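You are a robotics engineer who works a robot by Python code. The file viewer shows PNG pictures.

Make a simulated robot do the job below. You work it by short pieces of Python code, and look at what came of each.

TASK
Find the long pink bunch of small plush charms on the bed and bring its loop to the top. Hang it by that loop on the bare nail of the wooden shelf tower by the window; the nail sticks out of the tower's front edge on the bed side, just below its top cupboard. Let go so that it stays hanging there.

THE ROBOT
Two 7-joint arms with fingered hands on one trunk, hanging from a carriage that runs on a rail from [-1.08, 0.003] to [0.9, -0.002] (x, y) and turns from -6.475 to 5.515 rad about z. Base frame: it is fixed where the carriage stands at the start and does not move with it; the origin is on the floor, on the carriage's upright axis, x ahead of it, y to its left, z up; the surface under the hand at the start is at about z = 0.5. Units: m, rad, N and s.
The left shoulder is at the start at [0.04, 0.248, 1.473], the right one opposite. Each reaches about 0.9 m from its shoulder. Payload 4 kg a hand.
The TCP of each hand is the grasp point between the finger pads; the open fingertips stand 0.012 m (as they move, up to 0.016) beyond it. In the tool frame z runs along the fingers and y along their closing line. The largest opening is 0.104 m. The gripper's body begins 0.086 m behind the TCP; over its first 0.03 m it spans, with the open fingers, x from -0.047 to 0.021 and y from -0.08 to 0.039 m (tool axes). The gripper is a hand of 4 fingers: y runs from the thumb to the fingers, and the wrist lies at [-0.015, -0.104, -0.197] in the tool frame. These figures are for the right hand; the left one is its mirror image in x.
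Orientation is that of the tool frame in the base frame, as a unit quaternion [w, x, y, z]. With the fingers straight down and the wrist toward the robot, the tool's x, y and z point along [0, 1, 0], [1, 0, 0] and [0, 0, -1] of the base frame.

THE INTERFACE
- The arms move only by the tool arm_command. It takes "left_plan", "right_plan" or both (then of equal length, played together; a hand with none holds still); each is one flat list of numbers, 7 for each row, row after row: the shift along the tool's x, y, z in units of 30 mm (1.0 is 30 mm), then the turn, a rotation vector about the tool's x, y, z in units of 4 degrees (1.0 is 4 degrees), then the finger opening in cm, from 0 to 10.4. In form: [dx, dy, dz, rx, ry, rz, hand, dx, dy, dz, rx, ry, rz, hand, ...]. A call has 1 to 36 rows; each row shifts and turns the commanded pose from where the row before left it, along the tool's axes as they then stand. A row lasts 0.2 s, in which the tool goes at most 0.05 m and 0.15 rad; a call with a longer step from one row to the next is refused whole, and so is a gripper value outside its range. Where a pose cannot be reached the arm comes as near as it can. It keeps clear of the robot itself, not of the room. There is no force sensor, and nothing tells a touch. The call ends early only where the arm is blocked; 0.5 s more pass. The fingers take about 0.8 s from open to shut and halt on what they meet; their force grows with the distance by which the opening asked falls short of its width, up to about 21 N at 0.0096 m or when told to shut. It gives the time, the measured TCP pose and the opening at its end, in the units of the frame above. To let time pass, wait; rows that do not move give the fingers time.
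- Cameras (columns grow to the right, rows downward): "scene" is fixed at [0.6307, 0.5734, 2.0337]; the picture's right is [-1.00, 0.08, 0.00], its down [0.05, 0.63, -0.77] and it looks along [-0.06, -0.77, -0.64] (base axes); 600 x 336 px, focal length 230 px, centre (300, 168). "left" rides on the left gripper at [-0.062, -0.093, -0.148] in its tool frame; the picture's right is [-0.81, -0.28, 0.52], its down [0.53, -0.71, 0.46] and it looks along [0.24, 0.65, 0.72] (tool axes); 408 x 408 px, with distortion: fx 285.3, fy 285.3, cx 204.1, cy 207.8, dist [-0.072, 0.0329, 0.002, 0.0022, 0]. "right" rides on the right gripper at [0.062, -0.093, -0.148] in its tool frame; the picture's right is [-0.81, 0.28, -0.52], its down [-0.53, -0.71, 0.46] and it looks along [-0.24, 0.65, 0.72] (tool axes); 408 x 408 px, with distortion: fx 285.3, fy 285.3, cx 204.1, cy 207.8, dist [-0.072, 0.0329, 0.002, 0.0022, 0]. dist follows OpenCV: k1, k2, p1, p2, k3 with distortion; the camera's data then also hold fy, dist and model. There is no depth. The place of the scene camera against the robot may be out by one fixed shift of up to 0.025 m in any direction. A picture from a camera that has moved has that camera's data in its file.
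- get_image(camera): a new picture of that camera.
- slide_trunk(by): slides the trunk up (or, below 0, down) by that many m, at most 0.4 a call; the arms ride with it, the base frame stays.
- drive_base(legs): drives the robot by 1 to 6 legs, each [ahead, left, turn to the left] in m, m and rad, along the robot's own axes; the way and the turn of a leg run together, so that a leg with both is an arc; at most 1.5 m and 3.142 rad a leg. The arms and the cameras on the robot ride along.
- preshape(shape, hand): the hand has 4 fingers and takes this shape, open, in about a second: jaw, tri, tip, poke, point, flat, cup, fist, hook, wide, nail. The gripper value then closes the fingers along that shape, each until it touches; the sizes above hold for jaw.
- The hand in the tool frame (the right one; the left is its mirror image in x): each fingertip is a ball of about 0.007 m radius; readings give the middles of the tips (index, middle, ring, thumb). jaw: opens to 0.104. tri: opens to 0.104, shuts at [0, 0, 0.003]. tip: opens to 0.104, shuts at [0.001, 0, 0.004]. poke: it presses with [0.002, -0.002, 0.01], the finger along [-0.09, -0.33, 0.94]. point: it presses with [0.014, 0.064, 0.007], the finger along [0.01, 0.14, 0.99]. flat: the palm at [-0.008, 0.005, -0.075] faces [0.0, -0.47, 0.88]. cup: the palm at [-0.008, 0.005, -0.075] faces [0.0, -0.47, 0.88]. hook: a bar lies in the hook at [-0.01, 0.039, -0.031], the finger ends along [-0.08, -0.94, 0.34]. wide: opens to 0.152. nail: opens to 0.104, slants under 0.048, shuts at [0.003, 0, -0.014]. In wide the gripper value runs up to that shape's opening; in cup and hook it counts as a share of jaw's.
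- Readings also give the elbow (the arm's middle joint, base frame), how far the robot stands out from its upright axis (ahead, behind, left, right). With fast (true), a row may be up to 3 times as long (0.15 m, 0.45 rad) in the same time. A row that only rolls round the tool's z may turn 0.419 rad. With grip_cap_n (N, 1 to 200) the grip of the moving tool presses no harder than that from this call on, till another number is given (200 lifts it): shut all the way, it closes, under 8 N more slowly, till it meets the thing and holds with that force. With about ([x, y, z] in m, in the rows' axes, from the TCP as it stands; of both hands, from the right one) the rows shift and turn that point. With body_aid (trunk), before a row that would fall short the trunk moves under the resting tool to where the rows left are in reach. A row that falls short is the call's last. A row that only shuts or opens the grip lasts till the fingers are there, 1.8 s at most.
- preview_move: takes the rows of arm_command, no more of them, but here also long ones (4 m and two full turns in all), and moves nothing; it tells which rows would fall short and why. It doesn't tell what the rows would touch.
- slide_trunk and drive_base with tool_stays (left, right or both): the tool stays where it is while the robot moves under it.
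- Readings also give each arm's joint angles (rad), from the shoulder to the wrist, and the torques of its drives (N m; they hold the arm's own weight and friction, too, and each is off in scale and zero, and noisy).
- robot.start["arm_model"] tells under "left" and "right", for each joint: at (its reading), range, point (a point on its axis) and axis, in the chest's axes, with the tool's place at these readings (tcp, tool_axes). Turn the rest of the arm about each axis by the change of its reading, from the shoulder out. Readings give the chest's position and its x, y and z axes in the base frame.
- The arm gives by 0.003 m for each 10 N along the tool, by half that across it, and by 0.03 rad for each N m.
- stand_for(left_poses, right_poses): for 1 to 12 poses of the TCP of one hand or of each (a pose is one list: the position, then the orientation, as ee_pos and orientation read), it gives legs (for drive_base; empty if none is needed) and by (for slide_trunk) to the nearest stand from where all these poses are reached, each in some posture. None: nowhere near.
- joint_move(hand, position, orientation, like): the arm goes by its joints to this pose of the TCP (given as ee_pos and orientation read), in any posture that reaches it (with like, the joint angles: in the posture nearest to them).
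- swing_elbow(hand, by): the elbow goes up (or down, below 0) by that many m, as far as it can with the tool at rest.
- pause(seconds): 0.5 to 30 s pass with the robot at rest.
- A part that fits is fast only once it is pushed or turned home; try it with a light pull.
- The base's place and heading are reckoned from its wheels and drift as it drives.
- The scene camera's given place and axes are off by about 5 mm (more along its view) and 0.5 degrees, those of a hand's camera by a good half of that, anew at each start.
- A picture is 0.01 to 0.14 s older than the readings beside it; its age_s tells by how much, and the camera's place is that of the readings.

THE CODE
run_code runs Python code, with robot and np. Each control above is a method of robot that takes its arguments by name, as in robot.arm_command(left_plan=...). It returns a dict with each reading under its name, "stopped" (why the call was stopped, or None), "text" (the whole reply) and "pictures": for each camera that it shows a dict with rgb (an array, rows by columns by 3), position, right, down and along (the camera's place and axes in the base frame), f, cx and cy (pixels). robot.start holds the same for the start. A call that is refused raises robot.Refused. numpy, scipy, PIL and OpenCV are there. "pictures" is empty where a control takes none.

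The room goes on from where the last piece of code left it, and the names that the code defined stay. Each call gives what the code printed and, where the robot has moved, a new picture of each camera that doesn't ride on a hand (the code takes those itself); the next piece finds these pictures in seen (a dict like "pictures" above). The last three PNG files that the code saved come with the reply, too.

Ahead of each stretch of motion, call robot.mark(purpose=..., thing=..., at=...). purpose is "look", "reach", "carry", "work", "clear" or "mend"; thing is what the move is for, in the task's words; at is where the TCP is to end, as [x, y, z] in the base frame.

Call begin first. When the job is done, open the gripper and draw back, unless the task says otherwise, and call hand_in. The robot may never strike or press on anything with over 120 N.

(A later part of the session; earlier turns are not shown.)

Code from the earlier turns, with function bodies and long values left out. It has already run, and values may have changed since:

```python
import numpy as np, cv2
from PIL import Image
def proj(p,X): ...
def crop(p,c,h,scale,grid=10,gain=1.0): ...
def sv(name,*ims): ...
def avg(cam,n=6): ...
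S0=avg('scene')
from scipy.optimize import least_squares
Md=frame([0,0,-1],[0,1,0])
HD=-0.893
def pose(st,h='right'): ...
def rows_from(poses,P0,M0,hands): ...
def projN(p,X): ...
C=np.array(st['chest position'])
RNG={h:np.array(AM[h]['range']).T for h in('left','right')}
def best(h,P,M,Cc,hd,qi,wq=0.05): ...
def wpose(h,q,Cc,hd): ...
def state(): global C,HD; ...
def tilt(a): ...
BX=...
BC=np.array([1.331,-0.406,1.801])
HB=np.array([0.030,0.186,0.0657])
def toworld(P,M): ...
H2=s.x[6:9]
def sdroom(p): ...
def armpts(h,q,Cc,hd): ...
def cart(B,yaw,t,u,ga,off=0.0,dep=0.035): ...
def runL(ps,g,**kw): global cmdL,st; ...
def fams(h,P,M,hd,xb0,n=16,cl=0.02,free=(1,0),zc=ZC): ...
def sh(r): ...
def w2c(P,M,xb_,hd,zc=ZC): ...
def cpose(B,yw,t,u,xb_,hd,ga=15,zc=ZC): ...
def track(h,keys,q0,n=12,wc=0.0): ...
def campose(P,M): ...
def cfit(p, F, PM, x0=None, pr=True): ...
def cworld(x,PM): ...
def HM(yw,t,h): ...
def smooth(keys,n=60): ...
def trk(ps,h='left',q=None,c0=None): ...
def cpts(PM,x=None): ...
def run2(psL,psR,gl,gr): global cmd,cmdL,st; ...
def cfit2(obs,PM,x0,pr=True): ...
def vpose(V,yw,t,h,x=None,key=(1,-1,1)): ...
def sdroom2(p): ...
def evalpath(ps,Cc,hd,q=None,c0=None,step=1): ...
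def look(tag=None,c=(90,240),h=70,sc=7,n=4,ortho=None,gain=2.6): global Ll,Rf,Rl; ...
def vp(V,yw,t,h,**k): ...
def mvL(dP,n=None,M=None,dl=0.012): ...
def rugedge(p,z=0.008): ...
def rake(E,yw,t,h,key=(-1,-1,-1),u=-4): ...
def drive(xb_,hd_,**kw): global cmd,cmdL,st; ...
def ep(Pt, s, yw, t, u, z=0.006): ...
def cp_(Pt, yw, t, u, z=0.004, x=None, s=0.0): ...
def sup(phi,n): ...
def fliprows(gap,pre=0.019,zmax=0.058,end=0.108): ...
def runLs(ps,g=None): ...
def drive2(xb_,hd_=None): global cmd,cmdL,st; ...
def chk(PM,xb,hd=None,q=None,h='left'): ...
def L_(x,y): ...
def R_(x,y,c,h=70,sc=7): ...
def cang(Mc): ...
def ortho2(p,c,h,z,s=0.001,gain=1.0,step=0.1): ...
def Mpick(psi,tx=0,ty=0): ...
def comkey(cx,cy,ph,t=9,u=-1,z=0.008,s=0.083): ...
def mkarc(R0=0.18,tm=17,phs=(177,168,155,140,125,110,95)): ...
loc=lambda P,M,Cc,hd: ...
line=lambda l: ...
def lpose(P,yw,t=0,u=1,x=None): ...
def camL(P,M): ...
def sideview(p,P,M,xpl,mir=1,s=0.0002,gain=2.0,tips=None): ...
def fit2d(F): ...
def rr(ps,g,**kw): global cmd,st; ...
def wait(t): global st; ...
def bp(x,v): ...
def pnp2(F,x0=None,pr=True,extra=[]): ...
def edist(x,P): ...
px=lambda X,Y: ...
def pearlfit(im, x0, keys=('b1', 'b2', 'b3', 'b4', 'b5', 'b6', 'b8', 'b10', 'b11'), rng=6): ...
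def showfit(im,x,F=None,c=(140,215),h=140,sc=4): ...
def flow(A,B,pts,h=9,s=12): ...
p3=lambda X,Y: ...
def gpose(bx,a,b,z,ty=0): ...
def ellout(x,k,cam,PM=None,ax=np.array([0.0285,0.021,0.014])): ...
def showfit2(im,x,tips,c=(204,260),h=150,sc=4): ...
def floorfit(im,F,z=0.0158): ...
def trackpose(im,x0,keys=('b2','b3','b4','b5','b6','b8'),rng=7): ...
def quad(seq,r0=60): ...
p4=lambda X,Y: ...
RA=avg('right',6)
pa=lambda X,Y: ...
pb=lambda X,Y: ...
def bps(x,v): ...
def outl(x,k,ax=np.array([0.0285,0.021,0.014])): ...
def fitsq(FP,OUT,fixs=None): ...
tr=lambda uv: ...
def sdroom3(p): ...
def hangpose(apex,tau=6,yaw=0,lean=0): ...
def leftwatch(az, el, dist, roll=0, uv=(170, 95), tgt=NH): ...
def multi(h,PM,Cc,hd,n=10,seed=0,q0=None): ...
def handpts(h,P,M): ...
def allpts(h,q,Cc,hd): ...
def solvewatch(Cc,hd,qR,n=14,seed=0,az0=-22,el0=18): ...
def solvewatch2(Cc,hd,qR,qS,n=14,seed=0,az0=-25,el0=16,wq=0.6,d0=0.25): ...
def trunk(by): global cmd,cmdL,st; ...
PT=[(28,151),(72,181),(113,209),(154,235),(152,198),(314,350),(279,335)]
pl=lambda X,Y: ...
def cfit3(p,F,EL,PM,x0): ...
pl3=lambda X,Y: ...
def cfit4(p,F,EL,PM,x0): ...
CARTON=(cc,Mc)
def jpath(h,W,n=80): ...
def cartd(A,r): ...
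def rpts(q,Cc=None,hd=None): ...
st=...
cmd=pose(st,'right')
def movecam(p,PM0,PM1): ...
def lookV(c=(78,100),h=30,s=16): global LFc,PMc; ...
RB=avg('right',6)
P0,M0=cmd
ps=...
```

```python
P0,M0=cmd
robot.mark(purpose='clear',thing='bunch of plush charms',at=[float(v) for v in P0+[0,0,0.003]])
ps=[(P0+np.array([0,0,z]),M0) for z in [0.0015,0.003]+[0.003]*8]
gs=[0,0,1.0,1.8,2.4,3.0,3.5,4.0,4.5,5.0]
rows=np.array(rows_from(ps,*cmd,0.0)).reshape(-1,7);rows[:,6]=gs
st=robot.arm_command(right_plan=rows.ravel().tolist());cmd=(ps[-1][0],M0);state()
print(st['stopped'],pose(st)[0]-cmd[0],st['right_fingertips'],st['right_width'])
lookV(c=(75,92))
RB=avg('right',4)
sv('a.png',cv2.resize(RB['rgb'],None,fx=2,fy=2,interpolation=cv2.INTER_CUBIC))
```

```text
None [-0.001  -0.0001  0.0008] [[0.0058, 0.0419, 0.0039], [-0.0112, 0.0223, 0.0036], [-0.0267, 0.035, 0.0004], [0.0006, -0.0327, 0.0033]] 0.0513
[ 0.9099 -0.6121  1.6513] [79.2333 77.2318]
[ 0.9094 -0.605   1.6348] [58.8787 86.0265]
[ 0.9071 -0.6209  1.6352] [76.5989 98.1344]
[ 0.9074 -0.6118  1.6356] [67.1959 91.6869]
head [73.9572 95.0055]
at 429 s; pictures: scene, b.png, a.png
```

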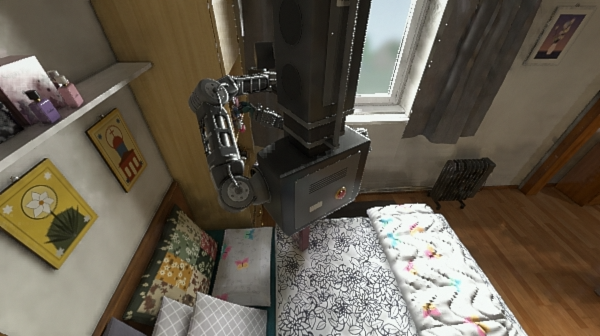

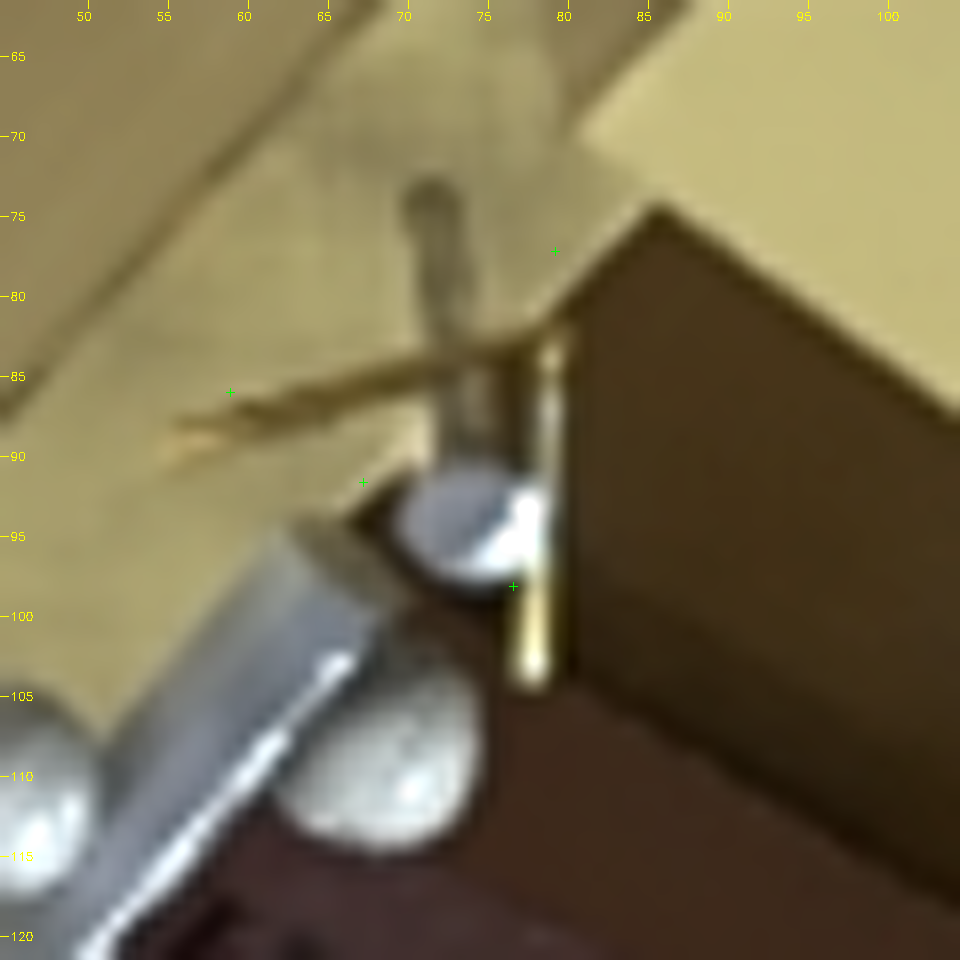

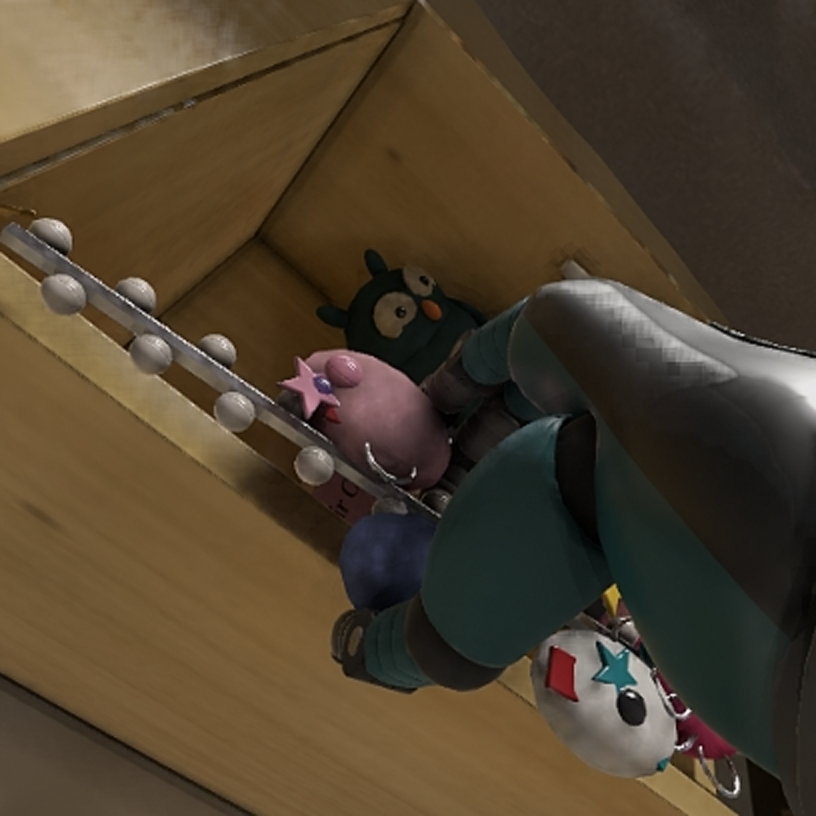

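```python
P0,M0=cmd
gs=[5.5,6.0,6.6,7.2,7.8,8.5,9.2,9.8,10.4]
rr([(P0,M0)]*len(gs),gs)
lookV(c=(75,92))
RB=avg('right',4)
sv('a.png',cv2.resize(RB['rgb'],None,fx=2,fy=2,interpolation=cv2.INTER_CUBIC))
```

```text
None [ 0.9014 -0.6116  1.4903] err [-0.0009 -0.0001  0.001 ] [ 0.01  0.24 -0.01] q [0.986, 0.478, -0.991, 1.712, -0.096, -0.763, 2.522] 
 tips [[0.006, 0.0586, 0.0029], [-0.0111, 0.0585, 0.0037], [-0.0278, 0.06, -0.0003], [0.0004, -0.0603, 0.0012]] w 0.096 t 441.1
[ 0.91   -0.6121  1.6515] [79.2524 76.9106]
[ 0.9095 -0.605   1.635 ] [58.8864 85.709 ]
[ 0.9072 -0.6209  1.6354] [76.6132 97.8375]
[ 0.9075 -0.6118  1.6358] [67.207  91.3778]
head [73.8269 94.9319]
at 448 s; pictures: scene, b.png, a.png
```

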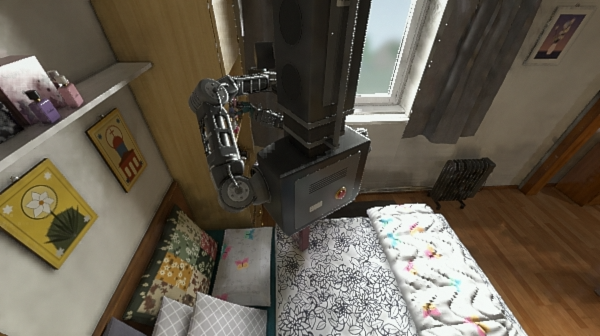

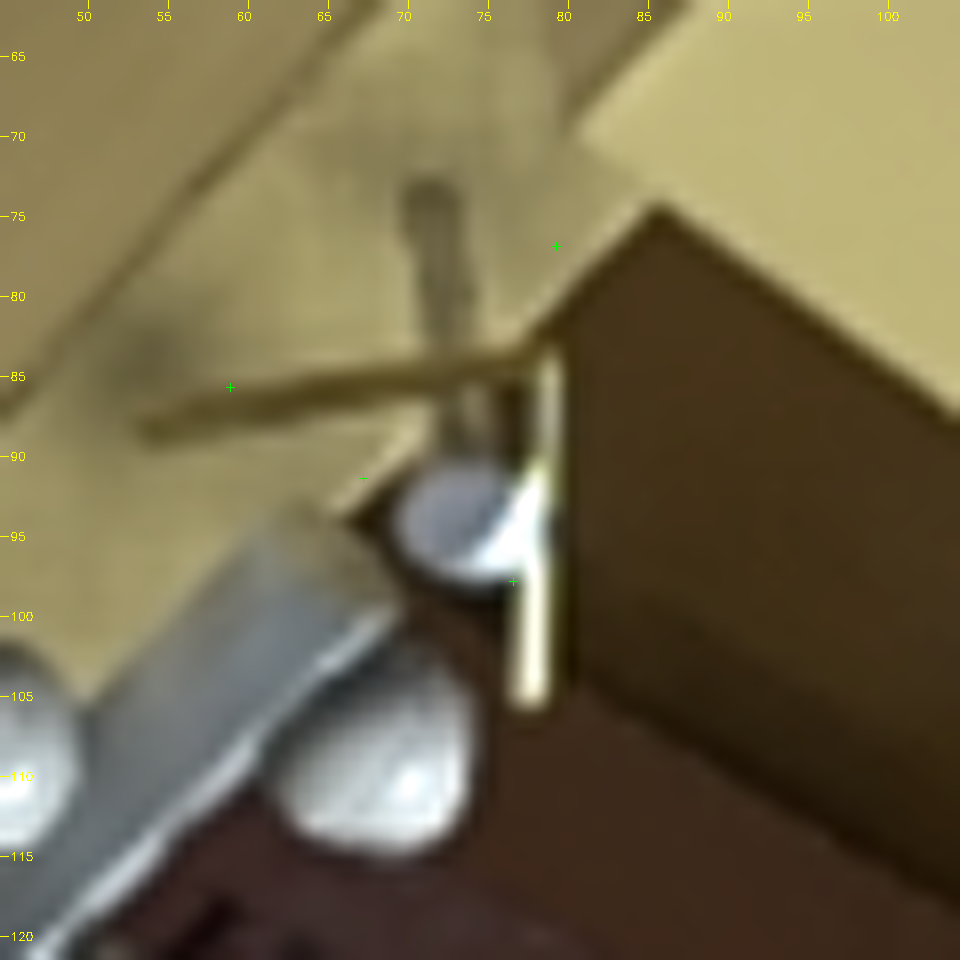

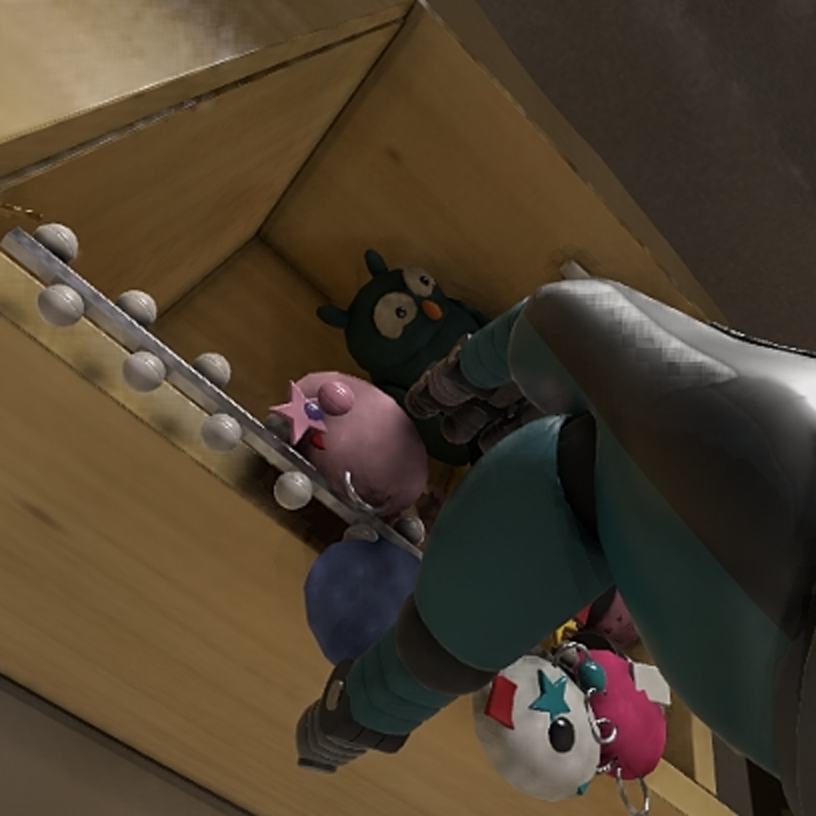

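```python
P0,M0=cmd
zb=-M0[:,2];print(zb)
P1=P0+zb*0.11+[0,0,-0.02]
ps=[(P0+zb*s+np.array([0,0,z]),M0) for s,z in[(0.006,0),(0.016,0),(0.03,0),(0.05,-0.002),(0.075,-0.008),(0.097,-0.015),(0.11,-0.02)]]
print(robot.preview_move(right_plan=rows_from(ps,*cmd,10.4))['text'][:60])
robot.mark(purpose='clear',thing='bunch of plush charms',at=[float(v) for v in P1])
rr(ps,10.4)
R1=robot.get_image(camera='right')['pictures']['right']
R2=robot.get_image(camera='right')['pictures']['right']
L1=robot.get_image(camera='left')['pictures']['left']
sv('a.png',cv2.resize(R1['rgb'],None,fx=1.6,fy=1.6,interpolation=cv2.INTER_CUBIC),cv2.resize(R2['rgb'],None,fx=1.6,fy=1.6,interpolation=cv2.INTER_CUBIC))
sv('b.png',crop(L1,(72,100),45,11,gain=1.25))
```

```text
[-0.9918  0.0908  0.09  ]
every row is in reach
right fingertips at the last pose, as 
None [ 0.793  -0.6011  1.4804] err [-0.0002  0.0004  0.0012] [ 0.01  0.24 -0.01] q [0.829, 0.801, -0.906, 2.025, -0.054, -0.742, 2.573] 
 tips [[0.006, 0.0586, 0.0029], [-0.0111, 0.0585, 0.0037], [-0.0278, 0.06, -0.0003], [0.0001, -0.0588, 0.0007]] w 0.0961 t 451.9
at 453 s; pictures: scene, a.png, b.png
```

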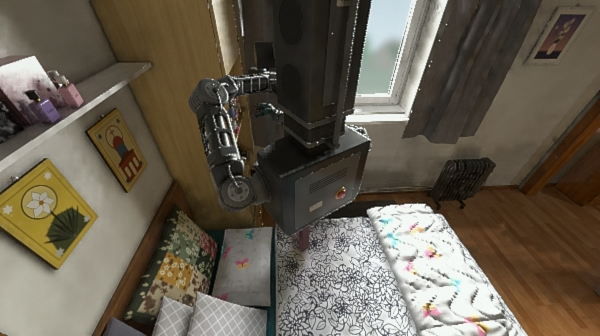

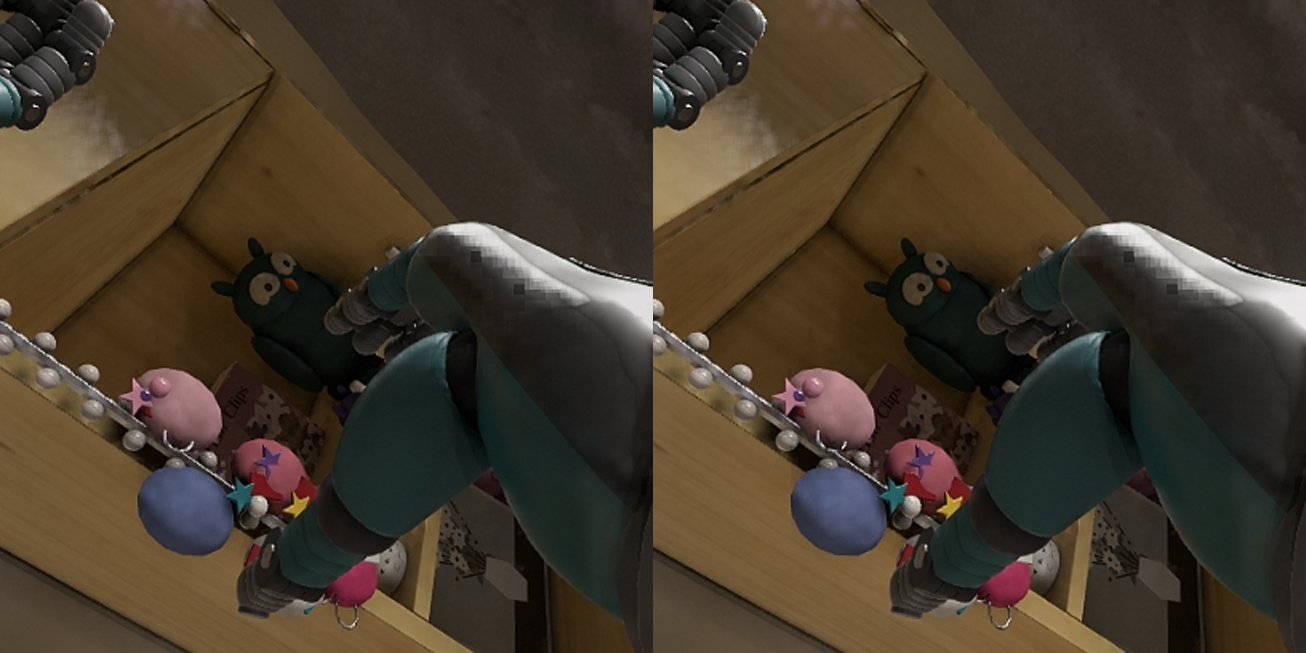

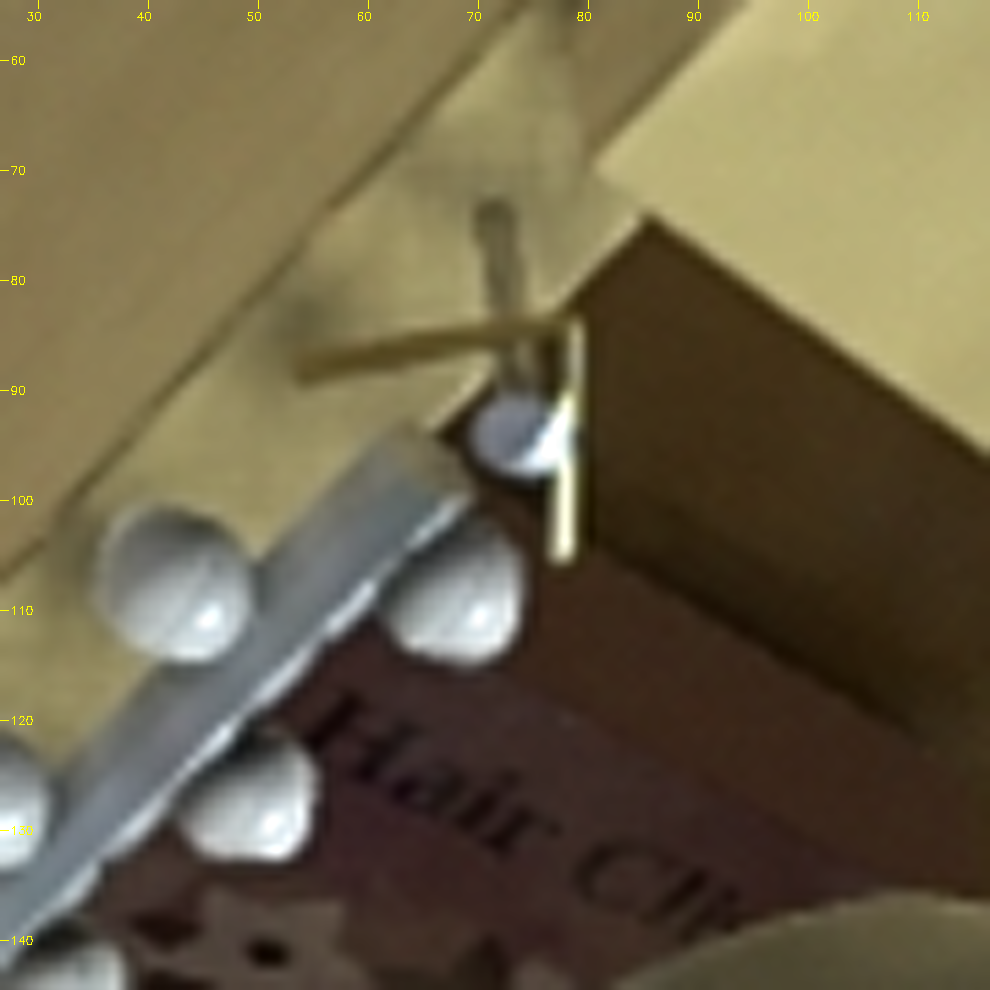

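```python
print(BX,BC,HB,Md)
print({k:st[k] for k in st if k not in('text','pictures')})
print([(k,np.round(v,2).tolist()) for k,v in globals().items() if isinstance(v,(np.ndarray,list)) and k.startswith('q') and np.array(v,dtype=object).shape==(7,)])
```

```text
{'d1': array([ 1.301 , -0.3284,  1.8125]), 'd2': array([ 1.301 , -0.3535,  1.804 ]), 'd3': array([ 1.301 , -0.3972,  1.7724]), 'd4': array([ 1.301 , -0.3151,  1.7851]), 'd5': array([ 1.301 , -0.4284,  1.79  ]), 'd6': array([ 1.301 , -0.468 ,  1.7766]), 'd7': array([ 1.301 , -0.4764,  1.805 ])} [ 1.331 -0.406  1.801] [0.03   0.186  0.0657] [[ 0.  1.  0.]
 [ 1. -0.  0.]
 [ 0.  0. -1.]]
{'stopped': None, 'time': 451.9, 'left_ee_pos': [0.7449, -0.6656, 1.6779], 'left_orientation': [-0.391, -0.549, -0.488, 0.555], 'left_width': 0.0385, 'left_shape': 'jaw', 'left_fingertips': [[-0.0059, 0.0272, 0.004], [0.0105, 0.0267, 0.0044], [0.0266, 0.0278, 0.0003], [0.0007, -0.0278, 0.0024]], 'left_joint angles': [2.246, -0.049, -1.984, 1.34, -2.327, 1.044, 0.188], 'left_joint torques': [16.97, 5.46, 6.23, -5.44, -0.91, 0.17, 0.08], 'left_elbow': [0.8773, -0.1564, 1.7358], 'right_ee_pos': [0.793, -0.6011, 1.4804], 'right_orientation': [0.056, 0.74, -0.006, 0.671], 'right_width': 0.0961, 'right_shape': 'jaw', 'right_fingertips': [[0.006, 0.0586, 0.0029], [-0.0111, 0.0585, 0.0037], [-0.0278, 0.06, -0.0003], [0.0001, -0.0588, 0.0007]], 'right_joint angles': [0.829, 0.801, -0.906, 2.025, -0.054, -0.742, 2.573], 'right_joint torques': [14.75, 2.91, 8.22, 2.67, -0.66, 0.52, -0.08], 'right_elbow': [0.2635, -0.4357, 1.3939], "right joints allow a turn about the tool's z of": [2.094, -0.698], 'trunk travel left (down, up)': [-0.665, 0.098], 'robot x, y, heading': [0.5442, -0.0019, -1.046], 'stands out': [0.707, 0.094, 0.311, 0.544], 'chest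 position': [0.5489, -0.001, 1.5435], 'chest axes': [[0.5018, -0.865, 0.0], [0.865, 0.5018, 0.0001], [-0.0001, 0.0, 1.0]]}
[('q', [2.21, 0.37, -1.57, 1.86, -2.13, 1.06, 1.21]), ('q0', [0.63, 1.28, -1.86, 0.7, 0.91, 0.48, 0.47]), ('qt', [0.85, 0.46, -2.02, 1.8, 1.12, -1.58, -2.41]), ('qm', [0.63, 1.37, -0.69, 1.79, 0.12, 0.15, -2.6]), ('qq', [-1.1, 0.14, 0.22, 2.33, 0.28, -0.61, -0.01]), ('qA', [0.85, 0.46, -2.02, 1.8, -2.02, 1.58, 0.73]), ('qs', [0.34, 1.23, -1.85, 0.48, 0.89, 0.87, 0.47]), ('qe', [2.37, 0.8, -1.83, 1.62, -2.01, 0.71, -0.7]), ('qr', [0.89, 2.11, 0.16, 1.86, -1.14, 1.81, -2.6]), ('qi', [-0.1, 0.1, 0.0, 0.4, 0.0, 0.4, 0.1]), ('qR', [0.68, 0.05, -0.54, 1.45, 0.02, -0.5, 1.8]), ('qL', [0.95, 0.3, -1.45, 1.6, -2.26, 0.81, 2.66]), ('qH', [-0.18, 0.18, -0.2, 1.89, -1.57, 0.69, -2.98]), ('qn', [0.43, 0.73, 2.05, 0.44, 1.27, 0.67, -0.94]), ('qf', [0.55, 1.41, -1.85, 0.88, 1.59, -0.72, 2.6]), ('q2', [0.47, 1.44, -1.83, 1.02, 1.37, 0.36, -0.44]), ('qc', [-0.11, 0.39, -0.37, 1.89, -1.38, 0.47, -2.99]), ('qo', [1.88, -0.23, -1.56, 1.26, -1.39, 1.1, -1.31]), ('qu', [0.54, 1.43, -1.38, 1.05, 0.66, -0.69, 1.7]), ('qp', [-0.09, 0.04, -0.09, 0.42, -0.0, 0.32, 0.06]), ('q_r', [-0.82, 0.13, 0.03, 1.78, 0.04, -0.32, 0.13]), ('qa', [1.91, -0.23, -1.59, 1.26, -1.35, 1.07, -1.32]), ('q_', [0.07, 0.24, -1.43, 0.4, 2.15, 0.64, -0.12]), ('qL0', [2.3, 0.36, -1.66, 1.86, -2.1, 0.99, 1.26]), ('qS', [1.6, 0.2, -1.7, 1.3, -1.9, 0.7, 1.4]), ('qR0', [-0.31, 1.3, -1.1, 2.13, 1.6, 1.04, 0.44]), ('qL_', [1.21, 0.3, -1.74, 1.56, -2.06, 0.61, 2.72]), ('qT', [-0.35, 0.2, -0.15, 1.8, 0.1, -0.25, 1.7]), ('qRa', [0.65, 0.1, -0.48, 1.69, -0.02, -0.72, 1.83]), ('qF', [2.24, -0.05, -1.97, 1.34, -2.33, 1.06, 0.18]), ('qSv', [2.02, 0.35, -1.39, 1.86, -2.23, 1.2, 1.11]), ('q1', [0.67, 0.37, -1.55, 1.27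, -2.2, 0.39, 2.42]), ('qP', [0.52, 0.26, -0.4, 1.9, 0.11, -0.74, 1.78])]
at 453 s; pictures: none, as the robot has not moved
```

```python
cc,Mc=CARTON
zg=Mc[:,0].copy();zg[2]=0;zg/=np.linalg.norm(zg);xg=np.array([0,0,1.]);yg=np.cross(zg,xg);MG=np.c_[xg,yg,zg]
PG=cc-zg*(H2[2]-0.038);print(PG,yg,zg)
for zc in(1.2,1.25,1.3,1.35):
    Cc=np.array([C[0],C[1],zc]);o=multi('right',(PG,MG),Cc,HD,n=8,q0=[-0.35,0.2,-0.15,1.2,0.1,-0.25,1.7]);print(zc,o[:4])
print('shelf')
PSh=np.array([1.307,-0.404,1.829]);
for xb,hd in[(0.7233,0.317),(0.72,0.0),(0.72,0.6),(0.8,0.3)]:
    o=multi('right',(PSh,tilt(0)),np.array([xb,0,1.63]),hd,n=10,q0=[2.0,0.8,-1.83,1.62,-2.01,0.71,-0.7]);print(xb,hd);[print('  ',a) for a in o[:5]]
```

```text
[ 0.535  -0.3615  0.6968] [-0.8551 -0.5184  0.    ] [ 0.5184 -0.8551  0.    ]
1.2 [(0.45, 0.122, [-0.57, 0.05, -0.48, 1.46, 1.1, 1.29, 0.65], [0.28, -0.03, 0.91]), (0.45, 0.122, [-0.38, 0.29, -0.83, 1.46, 1.44, 1.56, 0.57], [0.24, -0.11, 0.9]), (0.45, 0.122, [-0.46, 0.21, -0.7, 1.46, -1.81, -1.46, -2.55], [0.25, -0.08, 0.9]), (0.45, 0.122, [-0.46, 0.21, -0.7, 1.46, -1.82, -1.46, -2.55], [0.25, -0.08, 0.9])]
1.25 [(0.45, 0.122, [-0.43, 0.05, -0.54, 1.2, 1.15, 1.38, 0.77], [0.3, -0.06, 0.94]), (0.45, 0.122, [-0.31, 0.2, -0.83, 1.2, 1.43, 1.56, 0.72], [0.28, -0.11, 0.94]), (0.49, 0.122, [-0.34, 0.17, -0.76, 1.2, -1.77, -1.52, -2.42], [0.28, -0.1, 0.94]), (0.45, 0.122, [-0.31, 0.2, -0.83, 1.2, -1.71, -1.56, -2.42], [0.28, -0.11, 0.94])]
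1.3 [(0.45, 0.122, [-0.23, 0.05, -0.73, 0.85, 1.32, 1.53, 0.91], [0.33, -0.11, 0.98]), (0.45, 0.122, [-0.21, 0.07, -0.8, 0.85, 1.39, 1.56, 0.91], [0.33, -0.12, 0.98]), (0.45, 0.122, [-0.21, 0.07, -0.79, 0.85, -1.75, -1.56, -2.23], [0.33, -0.12, 0.98]), (0.45, 0.122, [-0.21, 0.07, -0.8, 0.85, -1.75, -1.56, -2.23], [0.33, -0.12, 0.98])]
1.35 []
shelf
0.7233 0.317
   (0.27, -0.103, [2.45, -0.13, 1.48, 1.32, -1.86, -1.58, -0.96], [1.03, -0.15, 1.88])
   (0.27, -0.103, [2.45, -0.13, 1.48, 1.32, -1.86, -1.58, -0.96], [1.03, -0.15, 1.88])
   (0.13, -0.103, [2.61, 1.24, -1.7, 1.32, 1.44, -1.88, 0.28], [1.0, -0.48, 1.75])
   (0.13, -0.103, [2.61, 1.24, -1.7, 1.32, 1.44, -1.88, 0.28], [1.0, -0.48, 1.75])
   (0.13, -0.103, [0.05, 2.06, 0.57, 1.32, -1.36, 1.63, -2.87], [0.94, -0.48, 1.8])
0.72 0.0
   (0.45, -0.103, [2.45, 0.8, -1.85, 1.03, 1.77, -1.56, 0.21], [0.92, -0.46, 1.81])
   (0.45, -0.103, [2.45, 0.8, -1.85, 1.03, 1.77, -1.56, 0.21], [0.92, -0.46, 1.81])
   (0.45, -0.103, [2.45, 0.8, -1.85, 1.03, 1.77, -1.56, 0.21], [0.92, -0.46, 1.81])
   (0.23, -0.103, [2.6, -0.17, 2.15, 1.03, -2.16, -1.37, -0.69], [0.94, -0.22, 1.9])
   (0.07, -0.103, [2.38, 0.82, -1.73, 1.04, -1.46, 1.6, -2.93], [0.93, -0.46, 1.8])
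0.72 0.6
   (0.35, -0.103, [0.79, 2.21, -0.18, 1.41, 1.84, -1.66, 0.21], [0.95, -0.46, 1.79])
   (0.35, -0.103, [0.79, 2.21, -0.18, 1.41, 1.84, -1.66, 0.21], [0.95, -0.46, 1.79])
   (0.43, -0.103, [2.54, 0.05, 1.23, 1.41, -1.94, -1.58, -1.09], [1.06, -0.12, 1.9])
   (0.43, -0.103, [2.54, 0.05, 1.23, 1.41, -1.94, -1.58, -1.09], [1.06, -0.12, 1.9])
   (0.08, -0.103, [0.8, 2.17, -0.14, 1.41, -1.35, 1.7, -2.92], [0.96, -0.47, 1.78])
0.8 0.3
   (0.42, -0.103, [0.47, 2.14, 0.18, 1.54, 1.96, -1.59, 0.31], [0.94, -0.5, 1.8])
   (0.19, -0.103, [0.44, 2.08, 0.26, 1.54, -1.25, 1.64, -2.81], [0.95, -0.5, 1.79])
   (0.14, -0.103, [2.53, -0.26, 1.44, 1.54, -1.93, -1.61, -1.1], [1.07, -0.12, 1.89])
   (0.14, -0.103, [2.53, -0.26, 1.44, 1.54, -1.93, -1.61, -1.1], [1.07, -0.12, 1.89])
   (-0.03, -0.103, [2.62, 1.34, -1.55, 1.54, 1.46, -2.03, 0.37], [1.05, -0.51, 1.72])
at 453 s; pictures: none, as the robot has not moved
```

```python
CF=np.array([0.72,0,1.63]);HF=0.0
qLn=np.array(st['left_joint angles']);qRn=np.array(st['right_joint angles'])
l_,h_=RNG['left']
TG=np.array([1.29,-0.27,1.78])
def fL(q):
    P,M,pts=wpose('left',q,CF,HF);c=camL(P,M);dv=TG-c['position'];dv/=np.linalg.norm(dv)
    want=c['along']+c['right']*0.22-c['down']*0.3;want/=np.linalg.norm(want)
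    return np.r_[(dv-want)*10,(P-np.array([1.06,0.14,1.62]))*[10,10,4],np.maximum(0,0.45-np.minimum(q-l_,h_-q))*3,0.25*(q-qLn)]
s=least_squares(fL,qLn);qLs=s.x;print(qLs.round(2),s.fun.round(2))
P,M,pts=wpose('left',qLs,CF,HF);c=camL(P,M);print(P,c['position'],c['along'],'elbow',pts[3],'wrist',pts[5])
for X in [(1.28,-0.22,1.80),(1.28,-0.59,1.80),(1.28,-0.22,1.735),(1.3,-0.18,1.78)]:print(proj(c,X))
for nm,Cc,hd in[('now',C,HD),('low',np.array([C[0],0,1.25]),HD),('final',CF,HF)]:
    P,M,A,r=allpts('left',qLs,Cc,hd);print(nm,P,(sdroom3(A)-r).min().round(3))
Cl=np.array([C[0],C[1],1.25])
PPre=PG-zg*0.10
qPre,e=best('right',PPre,MG,Cl,HD,[-0.6,0.05,-0.54,1.4,1.15,1.38,0.77]);print(qPre.round(2),e)
qG,e=best('right',PG,MG,Cl,HD,qPre);print(qG.round(2),e)
BUN=np.array([[0.905,-0.608,z] for z in np.arange(1.34,1.66,0.02)])
def chk(qa,qb,la,lb,Cc,hd,n=12):
    for t in np.linspace(0,1,n+1):
        P,M,A,r=allpts('right',qa+(qb-qa)*t,Cc,hd);P2,M2,B,r2=allpts('left',la+(lb-la)*t,Cc,hd)
        dd=(np.linalg.norm(A[:,None]-B[None],axis=2)-r[:,None]-r2[None]).min()
        db=min((np.linalg.norm(A[:,None]-BUN[None],axis=2)-r[:,None]).min(),(np.linalg.norm(B[:,None]-BUN[None],axis=2)-r2[:,None]).min())-0.04
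        print('%.2f'%t,P.round(2),P2.round(2),'room R %.3f L %.3f arms %.3f bunch %.3f cart %.3f'%((sdroom3(A)-r).min(),(sdroom3(B)-r2).min(),dd,db,cartd(A,r)))
chk(qRn,qPre,qLn,qLs,C,HD)
```

```text
[ 2.52  1.23 -1.38  2.15 -1.23  0.95  2.58] [ 0.09  0.04  0.1   0.34  0.18  1.12  0.02  0.    0.    0.25  0.    0.
  0.08  0.07  0.32  0.15  0.2   0.27 -0.02  0.6 ]
[1.0942 0.1582 1.8993] [0.9346 0.2522 1.8835] [ 0.7498 -0.6582  0.0692] elbow [0.8352 0.5438 1.7453] wrist [0.9232 0.2849 1.9684]
[258.0953 137.3665]
[236.1323  62.9681]
[290.8594 133.3137]
[271.7653 156.6203]
now [ 0.8735 -0.2453  1.8128] 0.108
low [ 0.8735 -0.2443  1.5193] 0.253
final [1.0942 0.1582 1.8993] 0.109
[-0.61  0.07 -0.57  1.22  1.08  1.5   0.87] 5.390415253539613e-05
[-0.43  0.05 -0.54  1.2   1.15  1.38  0.77] 2.21227528728804e-05
0.00 [ 0.79 -0.6   1.48] [ 0.74 -0.67  1.68] room R 0.110 L 0.068 arms 0.068 bunch 0.039 cart 0.512
0.08 [ 0.82 -0.57  1.42] [ 0.77 -0.65  1.7 ] room R 0.078 L 0.046 arms 0.148 bunch 0.016 cart 0.477
0.17 [ 0.83 -0.54  1.37] [ 0.8  -0.62  1.72] room R 0.057 L 0.031 arms 0.216 bunch 0.001 cart 0.437
0.25 [ 0.84 -0.51  1.33] [ 0.83 -0.6   1.74] room R 0.058 L 0.029 arms 0.280 bunch 0.014 cart 0.393
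0.33 [ 0.83 -0.48  1.3 ] [ 0.85 -0.56  1.76] room R 0.075 L 0.023 arms 0.343 bunch 0.029 cart 0.338
0.42 [ 0.82 -0.46  1.27] [ 0.87 -0.53  1.78] room R 0.096 L 0.037 arms 0.406 bunch 0.054 cart 0.284
0.50 [ 0.8  -0.45  1.24] [ 0.88 -0.49  1.79] room R 0.120 L 0.064 arms 0.458 bunch 0.086 cart 0.232
0.58 [ 0.77 -0.44  1.2 ] [ 0.89 -0.46  1.8 ] room R 0.152 L 0.098 arms 0.519 bunch 0.123 cart 0.183
0.67 [ 0.73 -0.43  1.16] [ 0.9  -0.42  1.81] room R 0.196 L 0.132 arms 0.584 bunch 0.162 cart 0.141
0.75 [ 0.68 -0.41  1.11] [ 0.9  -0.37  1.81] room R 0.257 L 0.120 arms 0.588 bunch 0.203 cart 0.113
0.83 [ 0.62 -0.38  1.07] [ 0.89 -0.33  1.81] room R 0.335 L 0.112 arms 0.587 bunch 0.245 cart 0.100
0.92 [ 0.56 -0.34  1.02] [ 0.88 -0.29  1.82] room R 0.353 L 0.107 arms 0.584 bunch 0.287 cart 0.083
1.00 [ 0.48 -0.28  0.99] [ 0.87 -0.25  1.81] room R 0.364 L 0.108 arms 0.578 bunch 0.327 cart 0.089
at 453 s; pictures: none, as the robot has not moved
```

```python
SC=np.array([0.6307,0.5734,2.0337])
def occl(A,r):
    out=[]
    for T in([1.3,-0.2,1.74],[1.3,-0.59,1.74],[1.24,-0.4,1.72]):
        u=np.array(T)-SC;u/=np.linalg.norm(u);w=A-SC;out.append((np.linalg.norm(w-np.outer(w@u,u),axis=1)-r).min())
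    return min(out)
def fL(q):
    P,M,A,r=allpts('left',q,CF,HF);c=camL(P,M);dv=TG-c['position'];dv/=np.linalg.norm(dv)
    want=c['along']+c['right']*0.2-c['down']*0.3;want/=np.linalg.norm(want)
    return np.r_[(dv-want)*6,(P-np.array([1.08,0.10,1.60]))*[10,10,8],np.maximum(0,0.4-np.minimum(q-l_,h_-q))*3,0.12*(q-qLn),20*max(0,0.03-occl(A,r))]
rs=np.random.RandomState(1);res=[]
for i in range(14):
    s=least_squares(fL,qLn if i==0 else rs.uniform(l_+.4,h_-.4),max_nfev=60);res.append((s.cost,s.x))
res.sort(key=lambda a:a[0])
for cst,q in res[:6]:
    P,M,pts=wpose('left',q,CF,HF);c=camL(P,M);print(round(cst,2),q.round(2),P.round(2),c['position'].round(2),'elb',pts[3].round(2),proj(c,np.array([1.28,-0.22,1.8])).round(),proj(c,np.array([1.28,-0.59,1.8])).round())
print(robot.start['left_joint angles'],robot.start['right_joint angles'],robot.start['left_ee_pos'])
```

```text
0.06 [ 1.61  1.17 -2.11  2.14 -2.39 -1.02 -0.37] [1.09 0.1  1.59] [1.13 0.28 1.55] elb [0.91 0.54 1.62] [281. 122.] [225. 150.]
0.06 [ 1.61  1.17 -2.11  2.14 -2.39 -1.02 -0.37] [1.09 0.1  1.59] [1.13 0.28 1.55] elb [0.91 0.54 1.62] [281. 122.] [225. 150.]
0.12 [-0.05 -0.    0.06  2.14 -1.08  1.32 -1.83] [1.09 0.1  1.6 ] [1.14 0.27 1.53] elb [0.77 0.25 1.3 ] [281. 126.] [217. 140.]
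0.12 [-0.05 -0.    0.06  2.14 -1.08  1.32 -1.83] [1.09 0.1  1.6 ] [1.14 0.27 1.53] elb [0.77 0.25 1.3 ] [281. 126.] [217. 140.]
0.12 [-0.05 -0.    0.06  2.14 -1.08  1.32 -1.83] [1.09 0.1  1.6 ] [1.14 0.27 1.53] elb [0.77 0.25 1.3 ] [281. 126.] [217. 140.]
0.12 [-0.05 -0.    0.06  2.14 -1.08  1.32 -1.83] [1.09 0.1  1.6 ] [1.14 0.27 1.53] elb [0.77 0.25 1.3 ] [281. 126.] [217. 140.]
[2.464, -0.12, -1.108, 0.571, 1.337, -2.011, 0.698] [0.405, 2.281, 0.632, 1.485, -0.878, 1.871, -2.801] [0.4595, -0.015, 1.807]
at 453 s; pictures: none, as the robot has not moved
```

```python
TGS=np.array([(1.28,-0.17,1.74),(1.28,-0.22,1.87),(1.28,-0.59,1.74),(1.28,-0.59,1.87)])
def fL(q,wo):
    P,M,A,r=allpts('left',q,CF,HF);c=camL(P,M)
    dv=TGS-c['position'];cs=np.c_[dv@c['right'],dv@c['down'],dv@c['along']];cs/=np.linalg.norm(cs,axis=1)[:,None]
    w=np.array([0.33,-0.1,0.94]);w/=np.linalg.norm(w)
    pen=np.r_[np.maximum(0,0.14-cs[:,0]),np.maximum(0,cs[:,0]-0.5),np.maximum(0,np.abs(cs[:,1])-0.45),np.maximum(0,0.7-cs[:,2])]
    Ah=A[7:];rh=r[7:]
    return np.r_[pen*15,20*np.maximum(0,Ah[:,0]+rh-1.16),20*np.maximum(0,0.02-(Ah[:,1]-rh)),10*np.maximum(0,0.25-np.linalg.norm(Ah[:,:2]-CF[:2],axis=1)),np.maximum(0,0.4-np.minimum(q-l_,h_-q))*3,0.3*(q-qLn),wo*max(0,0.01-occl(A,r))]
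for wo in(0,20):
  res=[]
  for qi in[qLn,qLs,np.array([1.61,1.17,-2.11,2.14,-2.39,-1.02,-0.37]),np.array([1.6,0.8,-1.7,1.9,-2.2,0.6,1.0]),np.array([1.0,0.5,-1.2,1.9,-2.0,0.3,0.5])]:
    s=least_squares(fL,qi,args=(wo,),max_nfev=80);res.append((s.cost,s.x))
  res.sort(key=lambda a:a[0])
  for cst,q in res[:3]:
    P,M,pts=wpose('left',q,CF,HF);c=camL(P,M);_,_,A,r=allpts('left',q,CF,HF);print(wo,round(cst,2),q.round(2),P.round(2),c['position'].round(2),'elb',pts[3].round(2),projN(c,TGS).round().tolist(),occl(A,r).round(3))
```

```text
0 0.14 [ 2.37  0.79 -1.21  1.79 -1.12  1.38 -0.16] [1.11 0.04 1.95] [1.07 0.18 2.07] elb [0.93 0.46 1.81] [[245.0, 217.0], [309.0, 269.0], [280.0, 327.0], [322.0, 361.0]] 0.035
0 0.15 [ 2.34  0.82 -1.23  1.83 -1.14  1.33 -0.21] [1.11 0.04 1.93] [1.07 0.17 2.05] elb [0.93 0.47 1.81] [[245.0, 221.0], [313.0, 271.0], [286.0, 330.0], [331.0, 362.0]] 0.034
0 0.2 [ 2.42  0.74 -1.16  1.43 -0.94  1.02  1.29] [1.13 0.09 2.11] [1.06 0.25 2.06] elb [0.92 0.45 1.83] [[381.0, 43.0], [315.0, 114.0], [271.0, 85.0], [246.0, 122.0]] 0.069
20 0.15 [ 2.39  0.8  -1.22  1.81 -1.12  1.37 -0.13] [1.1  0.04 1.95] [1.06 0.18 2.07] elb [0.92 0.46 1.82] [[244.0, 216.0], [307.0, 267.0], [277.0, 327.0], [319.0, 360.0]] 0.029
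20 0.15 [ 2.34  0.83 -1.23  1.84 -1.14  1.32 -0.21] [1.11 0.04 1.93] [1.07 0.17 2.05] elb [0.93 0.47 1.81] [[244.0, 222.0], [313.0, 272.0], [286.0, 330.0], [331.0, 362.0]] 0.033
20 0.21 [ 2.38  0.82 -1.17  1.57 -0.96  0.92  1.32] [1.13 0.09 2.08] [1.06 0.25 2.03] elb [0.92 0.47 1.81] [[380.0, 44.0], [313.0, 117.0], [272.0, 81.0], [246.0, 119.0]] 0.075
at 453 s; pictures: none, as the robot has not moved
```

```python
old=[(k,v) for k,v in globals().items() if isinstance(v,dict) and 'rgb' in v and v['position'][0]>0.85 and v['position'][2]>1.6]
for k,v in old:print(k,np.round(v['position'],3),np.round(v['along'],2))
ims=[cv2.putText(v['rgb'].copy(),k,(5,20),0,0.6,(255,255,0),2) for k,v in old][:12]
while len(ims)%4:ims.append(np.zeros_like(ims[0]))
Image.fromarray(np.vstack([np.hstack(ims[i:i+4]) for i in range(0,len(ims),4)])).save('a.png')
Sn=avg('scene',6)
sv('b.png',crop(S0,(95,70),70,5,grid=20),crop(Sn,(95,70),70,5,grid=20))
```

```text
R25 [ 0.868 -0.241  2.058] [ 0.64 -0.23 -0.73]
R26 [ 1.066 -0.241  2.059] [ 0.65 -0.24 -0.73]
R27 [ 1.184 -0.341  2.022] [ 0.85 -0.24 -0.46]
R28 [ 1.186 -0.339  1.933] [ 0.88 -0.24 -0.4 ]
R29 [ 1.185 -0.338  1.935] [ 0.88 -0.24 -0.41]
R30 [ 1.179 -0.339  1.936] [ 0.88 -0.24 -0.4 ]
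R31 [ 1.158 -0.339  1.949] [ 0.86 -0.24 -0.45]
c29 [ 1.189 -0.341  1.937] [ 0.88 -0.24 -0.41]
R32 [ 1.194 -0.339  1.967] [ 0.72 -0.24 -0.65]
R33 [ 0.997 -0.298  1.985] [ 0.69 -0.24 -0.68]
at 458 s; pictures: a.png, b.png
```

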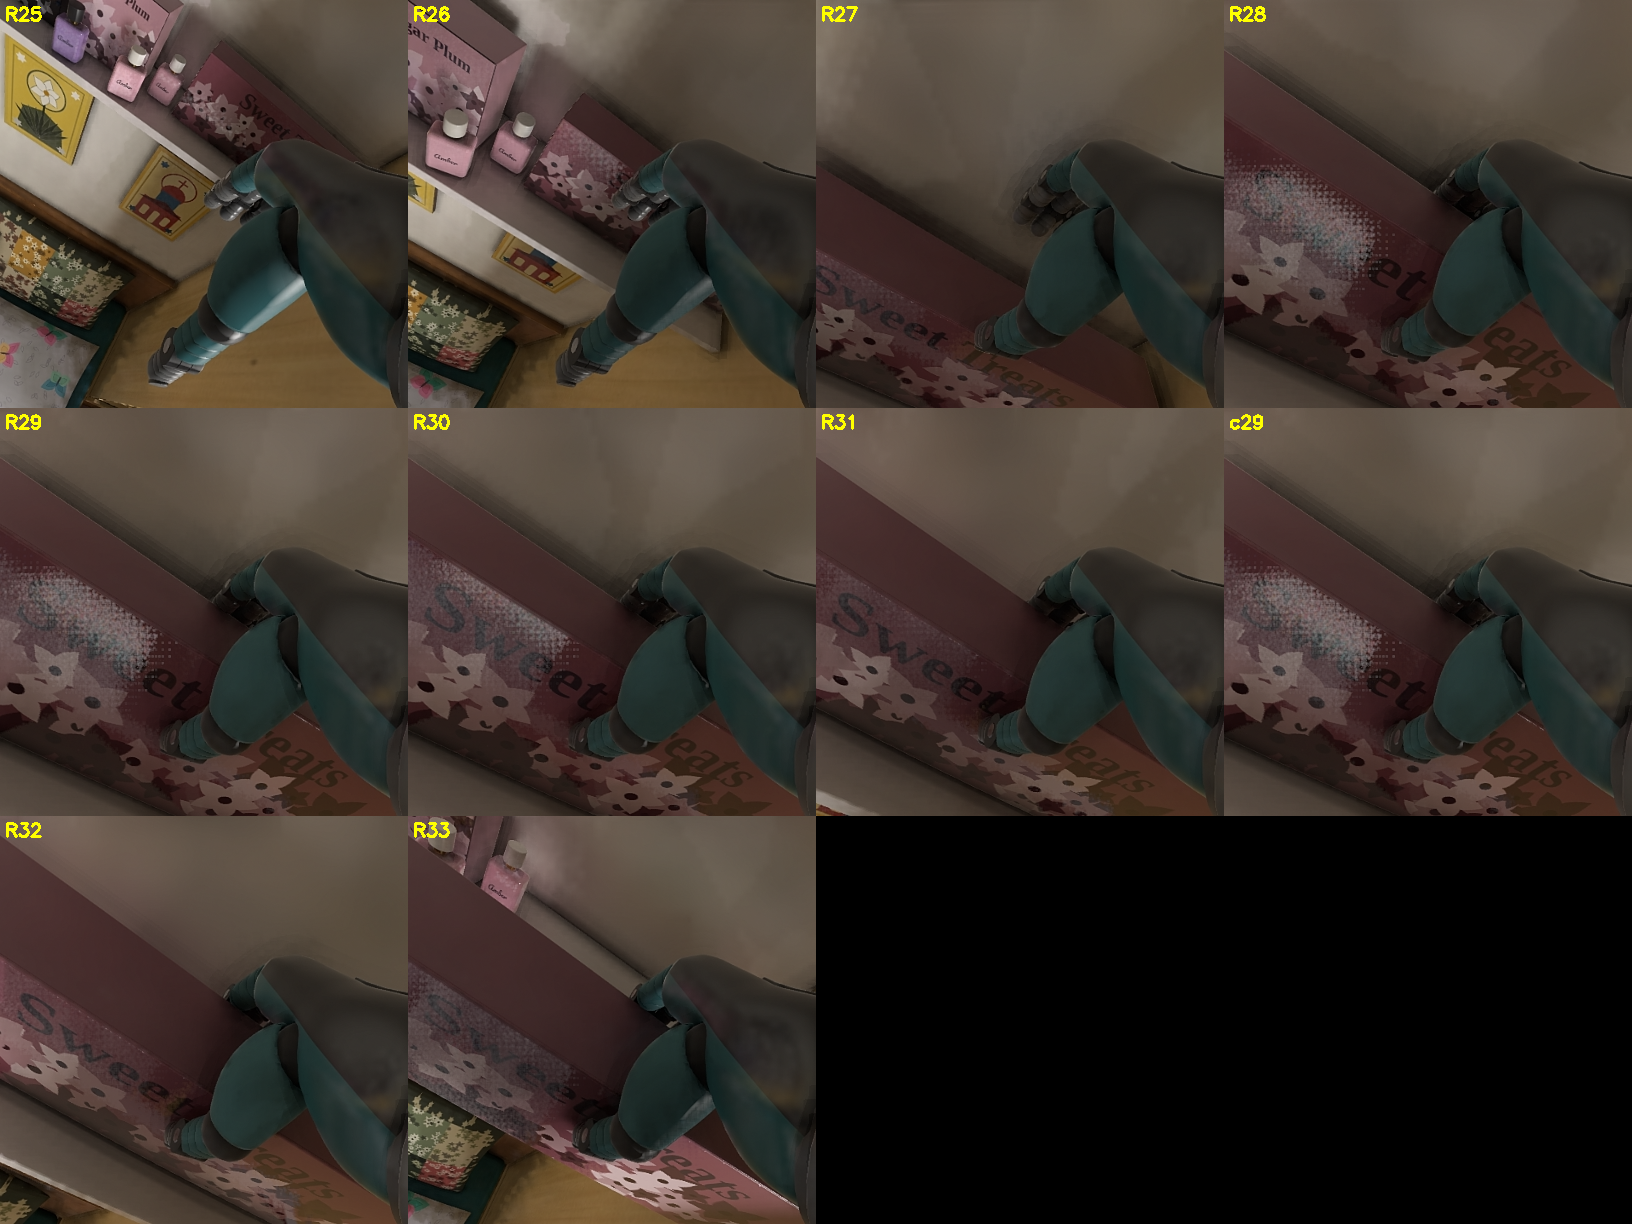

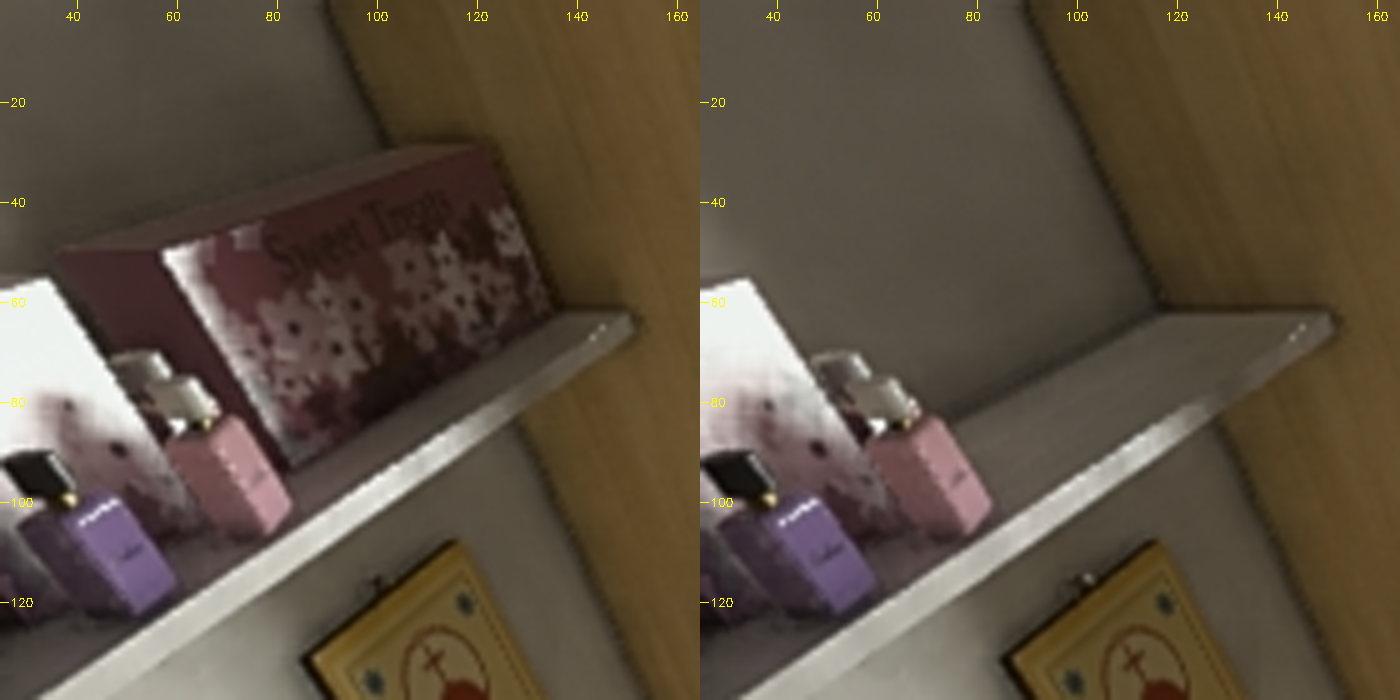

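```python
def fL(q):
    P,M,A,r=allpts('left',q,CF,HF);Ah=A[7:];rh=r[7:]
    _,_,A2,r2=allpts('left',q,Cl,HD)
    return np.r_[20*np.maximum(0,A[:,0]+r-1.16),20*np.maximum(0,0.10-(Ah[:,1]-rh)),20*np.maximum(0,(Ah[:,2]+rh)-1.70),10*np.maximum(0,0.27-np.linalg.norm(Ah[:,:2]-CF[:2],axis=1)),np.maximum(0,0.45-np.minimum(q-l_,h_-q))*3,0.3*(q-qLn),20*max(0,0.03-occl(A,r)),20*max(0,0.12-(sdroom3(A2)-r2).min())]
res=[]
for qi in[qLn,np.array([1.61,1.17,-2.11,2.14,-2.39,-0.2,-0.37]),np.array([1.6,0.8,-1.7,1.9,-2.2,0.6,1.0]),np.array([1.0,0.5,-1.2,1.9,-2.0,0.3,0.5]),np.array([0.6,0.3,-1.0,1.7,-2.0,0.6,0.2])]:
    s=least_squares(fL,qi,max_nfev=80);res.append((s.cost,s.x))
res.sort(key=lambda a:a[0])
for cst,q in res[:5]:
    P,M,pts=wpose('left',q,CF,HF);print(round(cst,2),q.round(2),P.round(2),M[:,2].round(2),'elb',pts[3].round(2),'wr',pts[5].round(2))
```

```text
0.2 [ 1.88  0.76 -2.12  2.15 -1.16  1.2   0.97] [1.07 0.13 1.34] [ 0.28 -0.2  -0.94] elb [1.01 0.45 1.69] wr [1.12 0.15 1.56]
0.22 [ 1.87  0.77 -2.13  2.18 -1.33  1.13  0.94] [1.1  0.13 1.33] [ 0.4  -0.27 -0.88] elb [1.01 0.46 1.69] wr [1.11 0.15 1.55]
0.36 [-0.45  0.5  -1.62  1.29 -2.38  1.47  0.18] [0.31 0.24 1.04] [-0.8  -0.03 -0.6 ] elb [0.63 0.38 1.36] wr [0.49 0.15 1.13]
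0.4 [ 1.8   1.33 -2.12  2.15 -2.43 -1.18 -0.22] [1.08 0.17 1.68] [-0.57 -0.47  0.68] elb [0.86 0.56 1.64] wr [1.11 0.33 1.53]
1.18 [ 1.42  0.88 -2.28  2.34 -2.37  0.79  1.4 ] [1.02 0.12 1.19] [ 0.6  -0.43 -0.68] elb [0.98 0.48 1.58] wr [0.97 0.18 1.4 ]
at 458 s; pictures: none, as the robot has not moved
```

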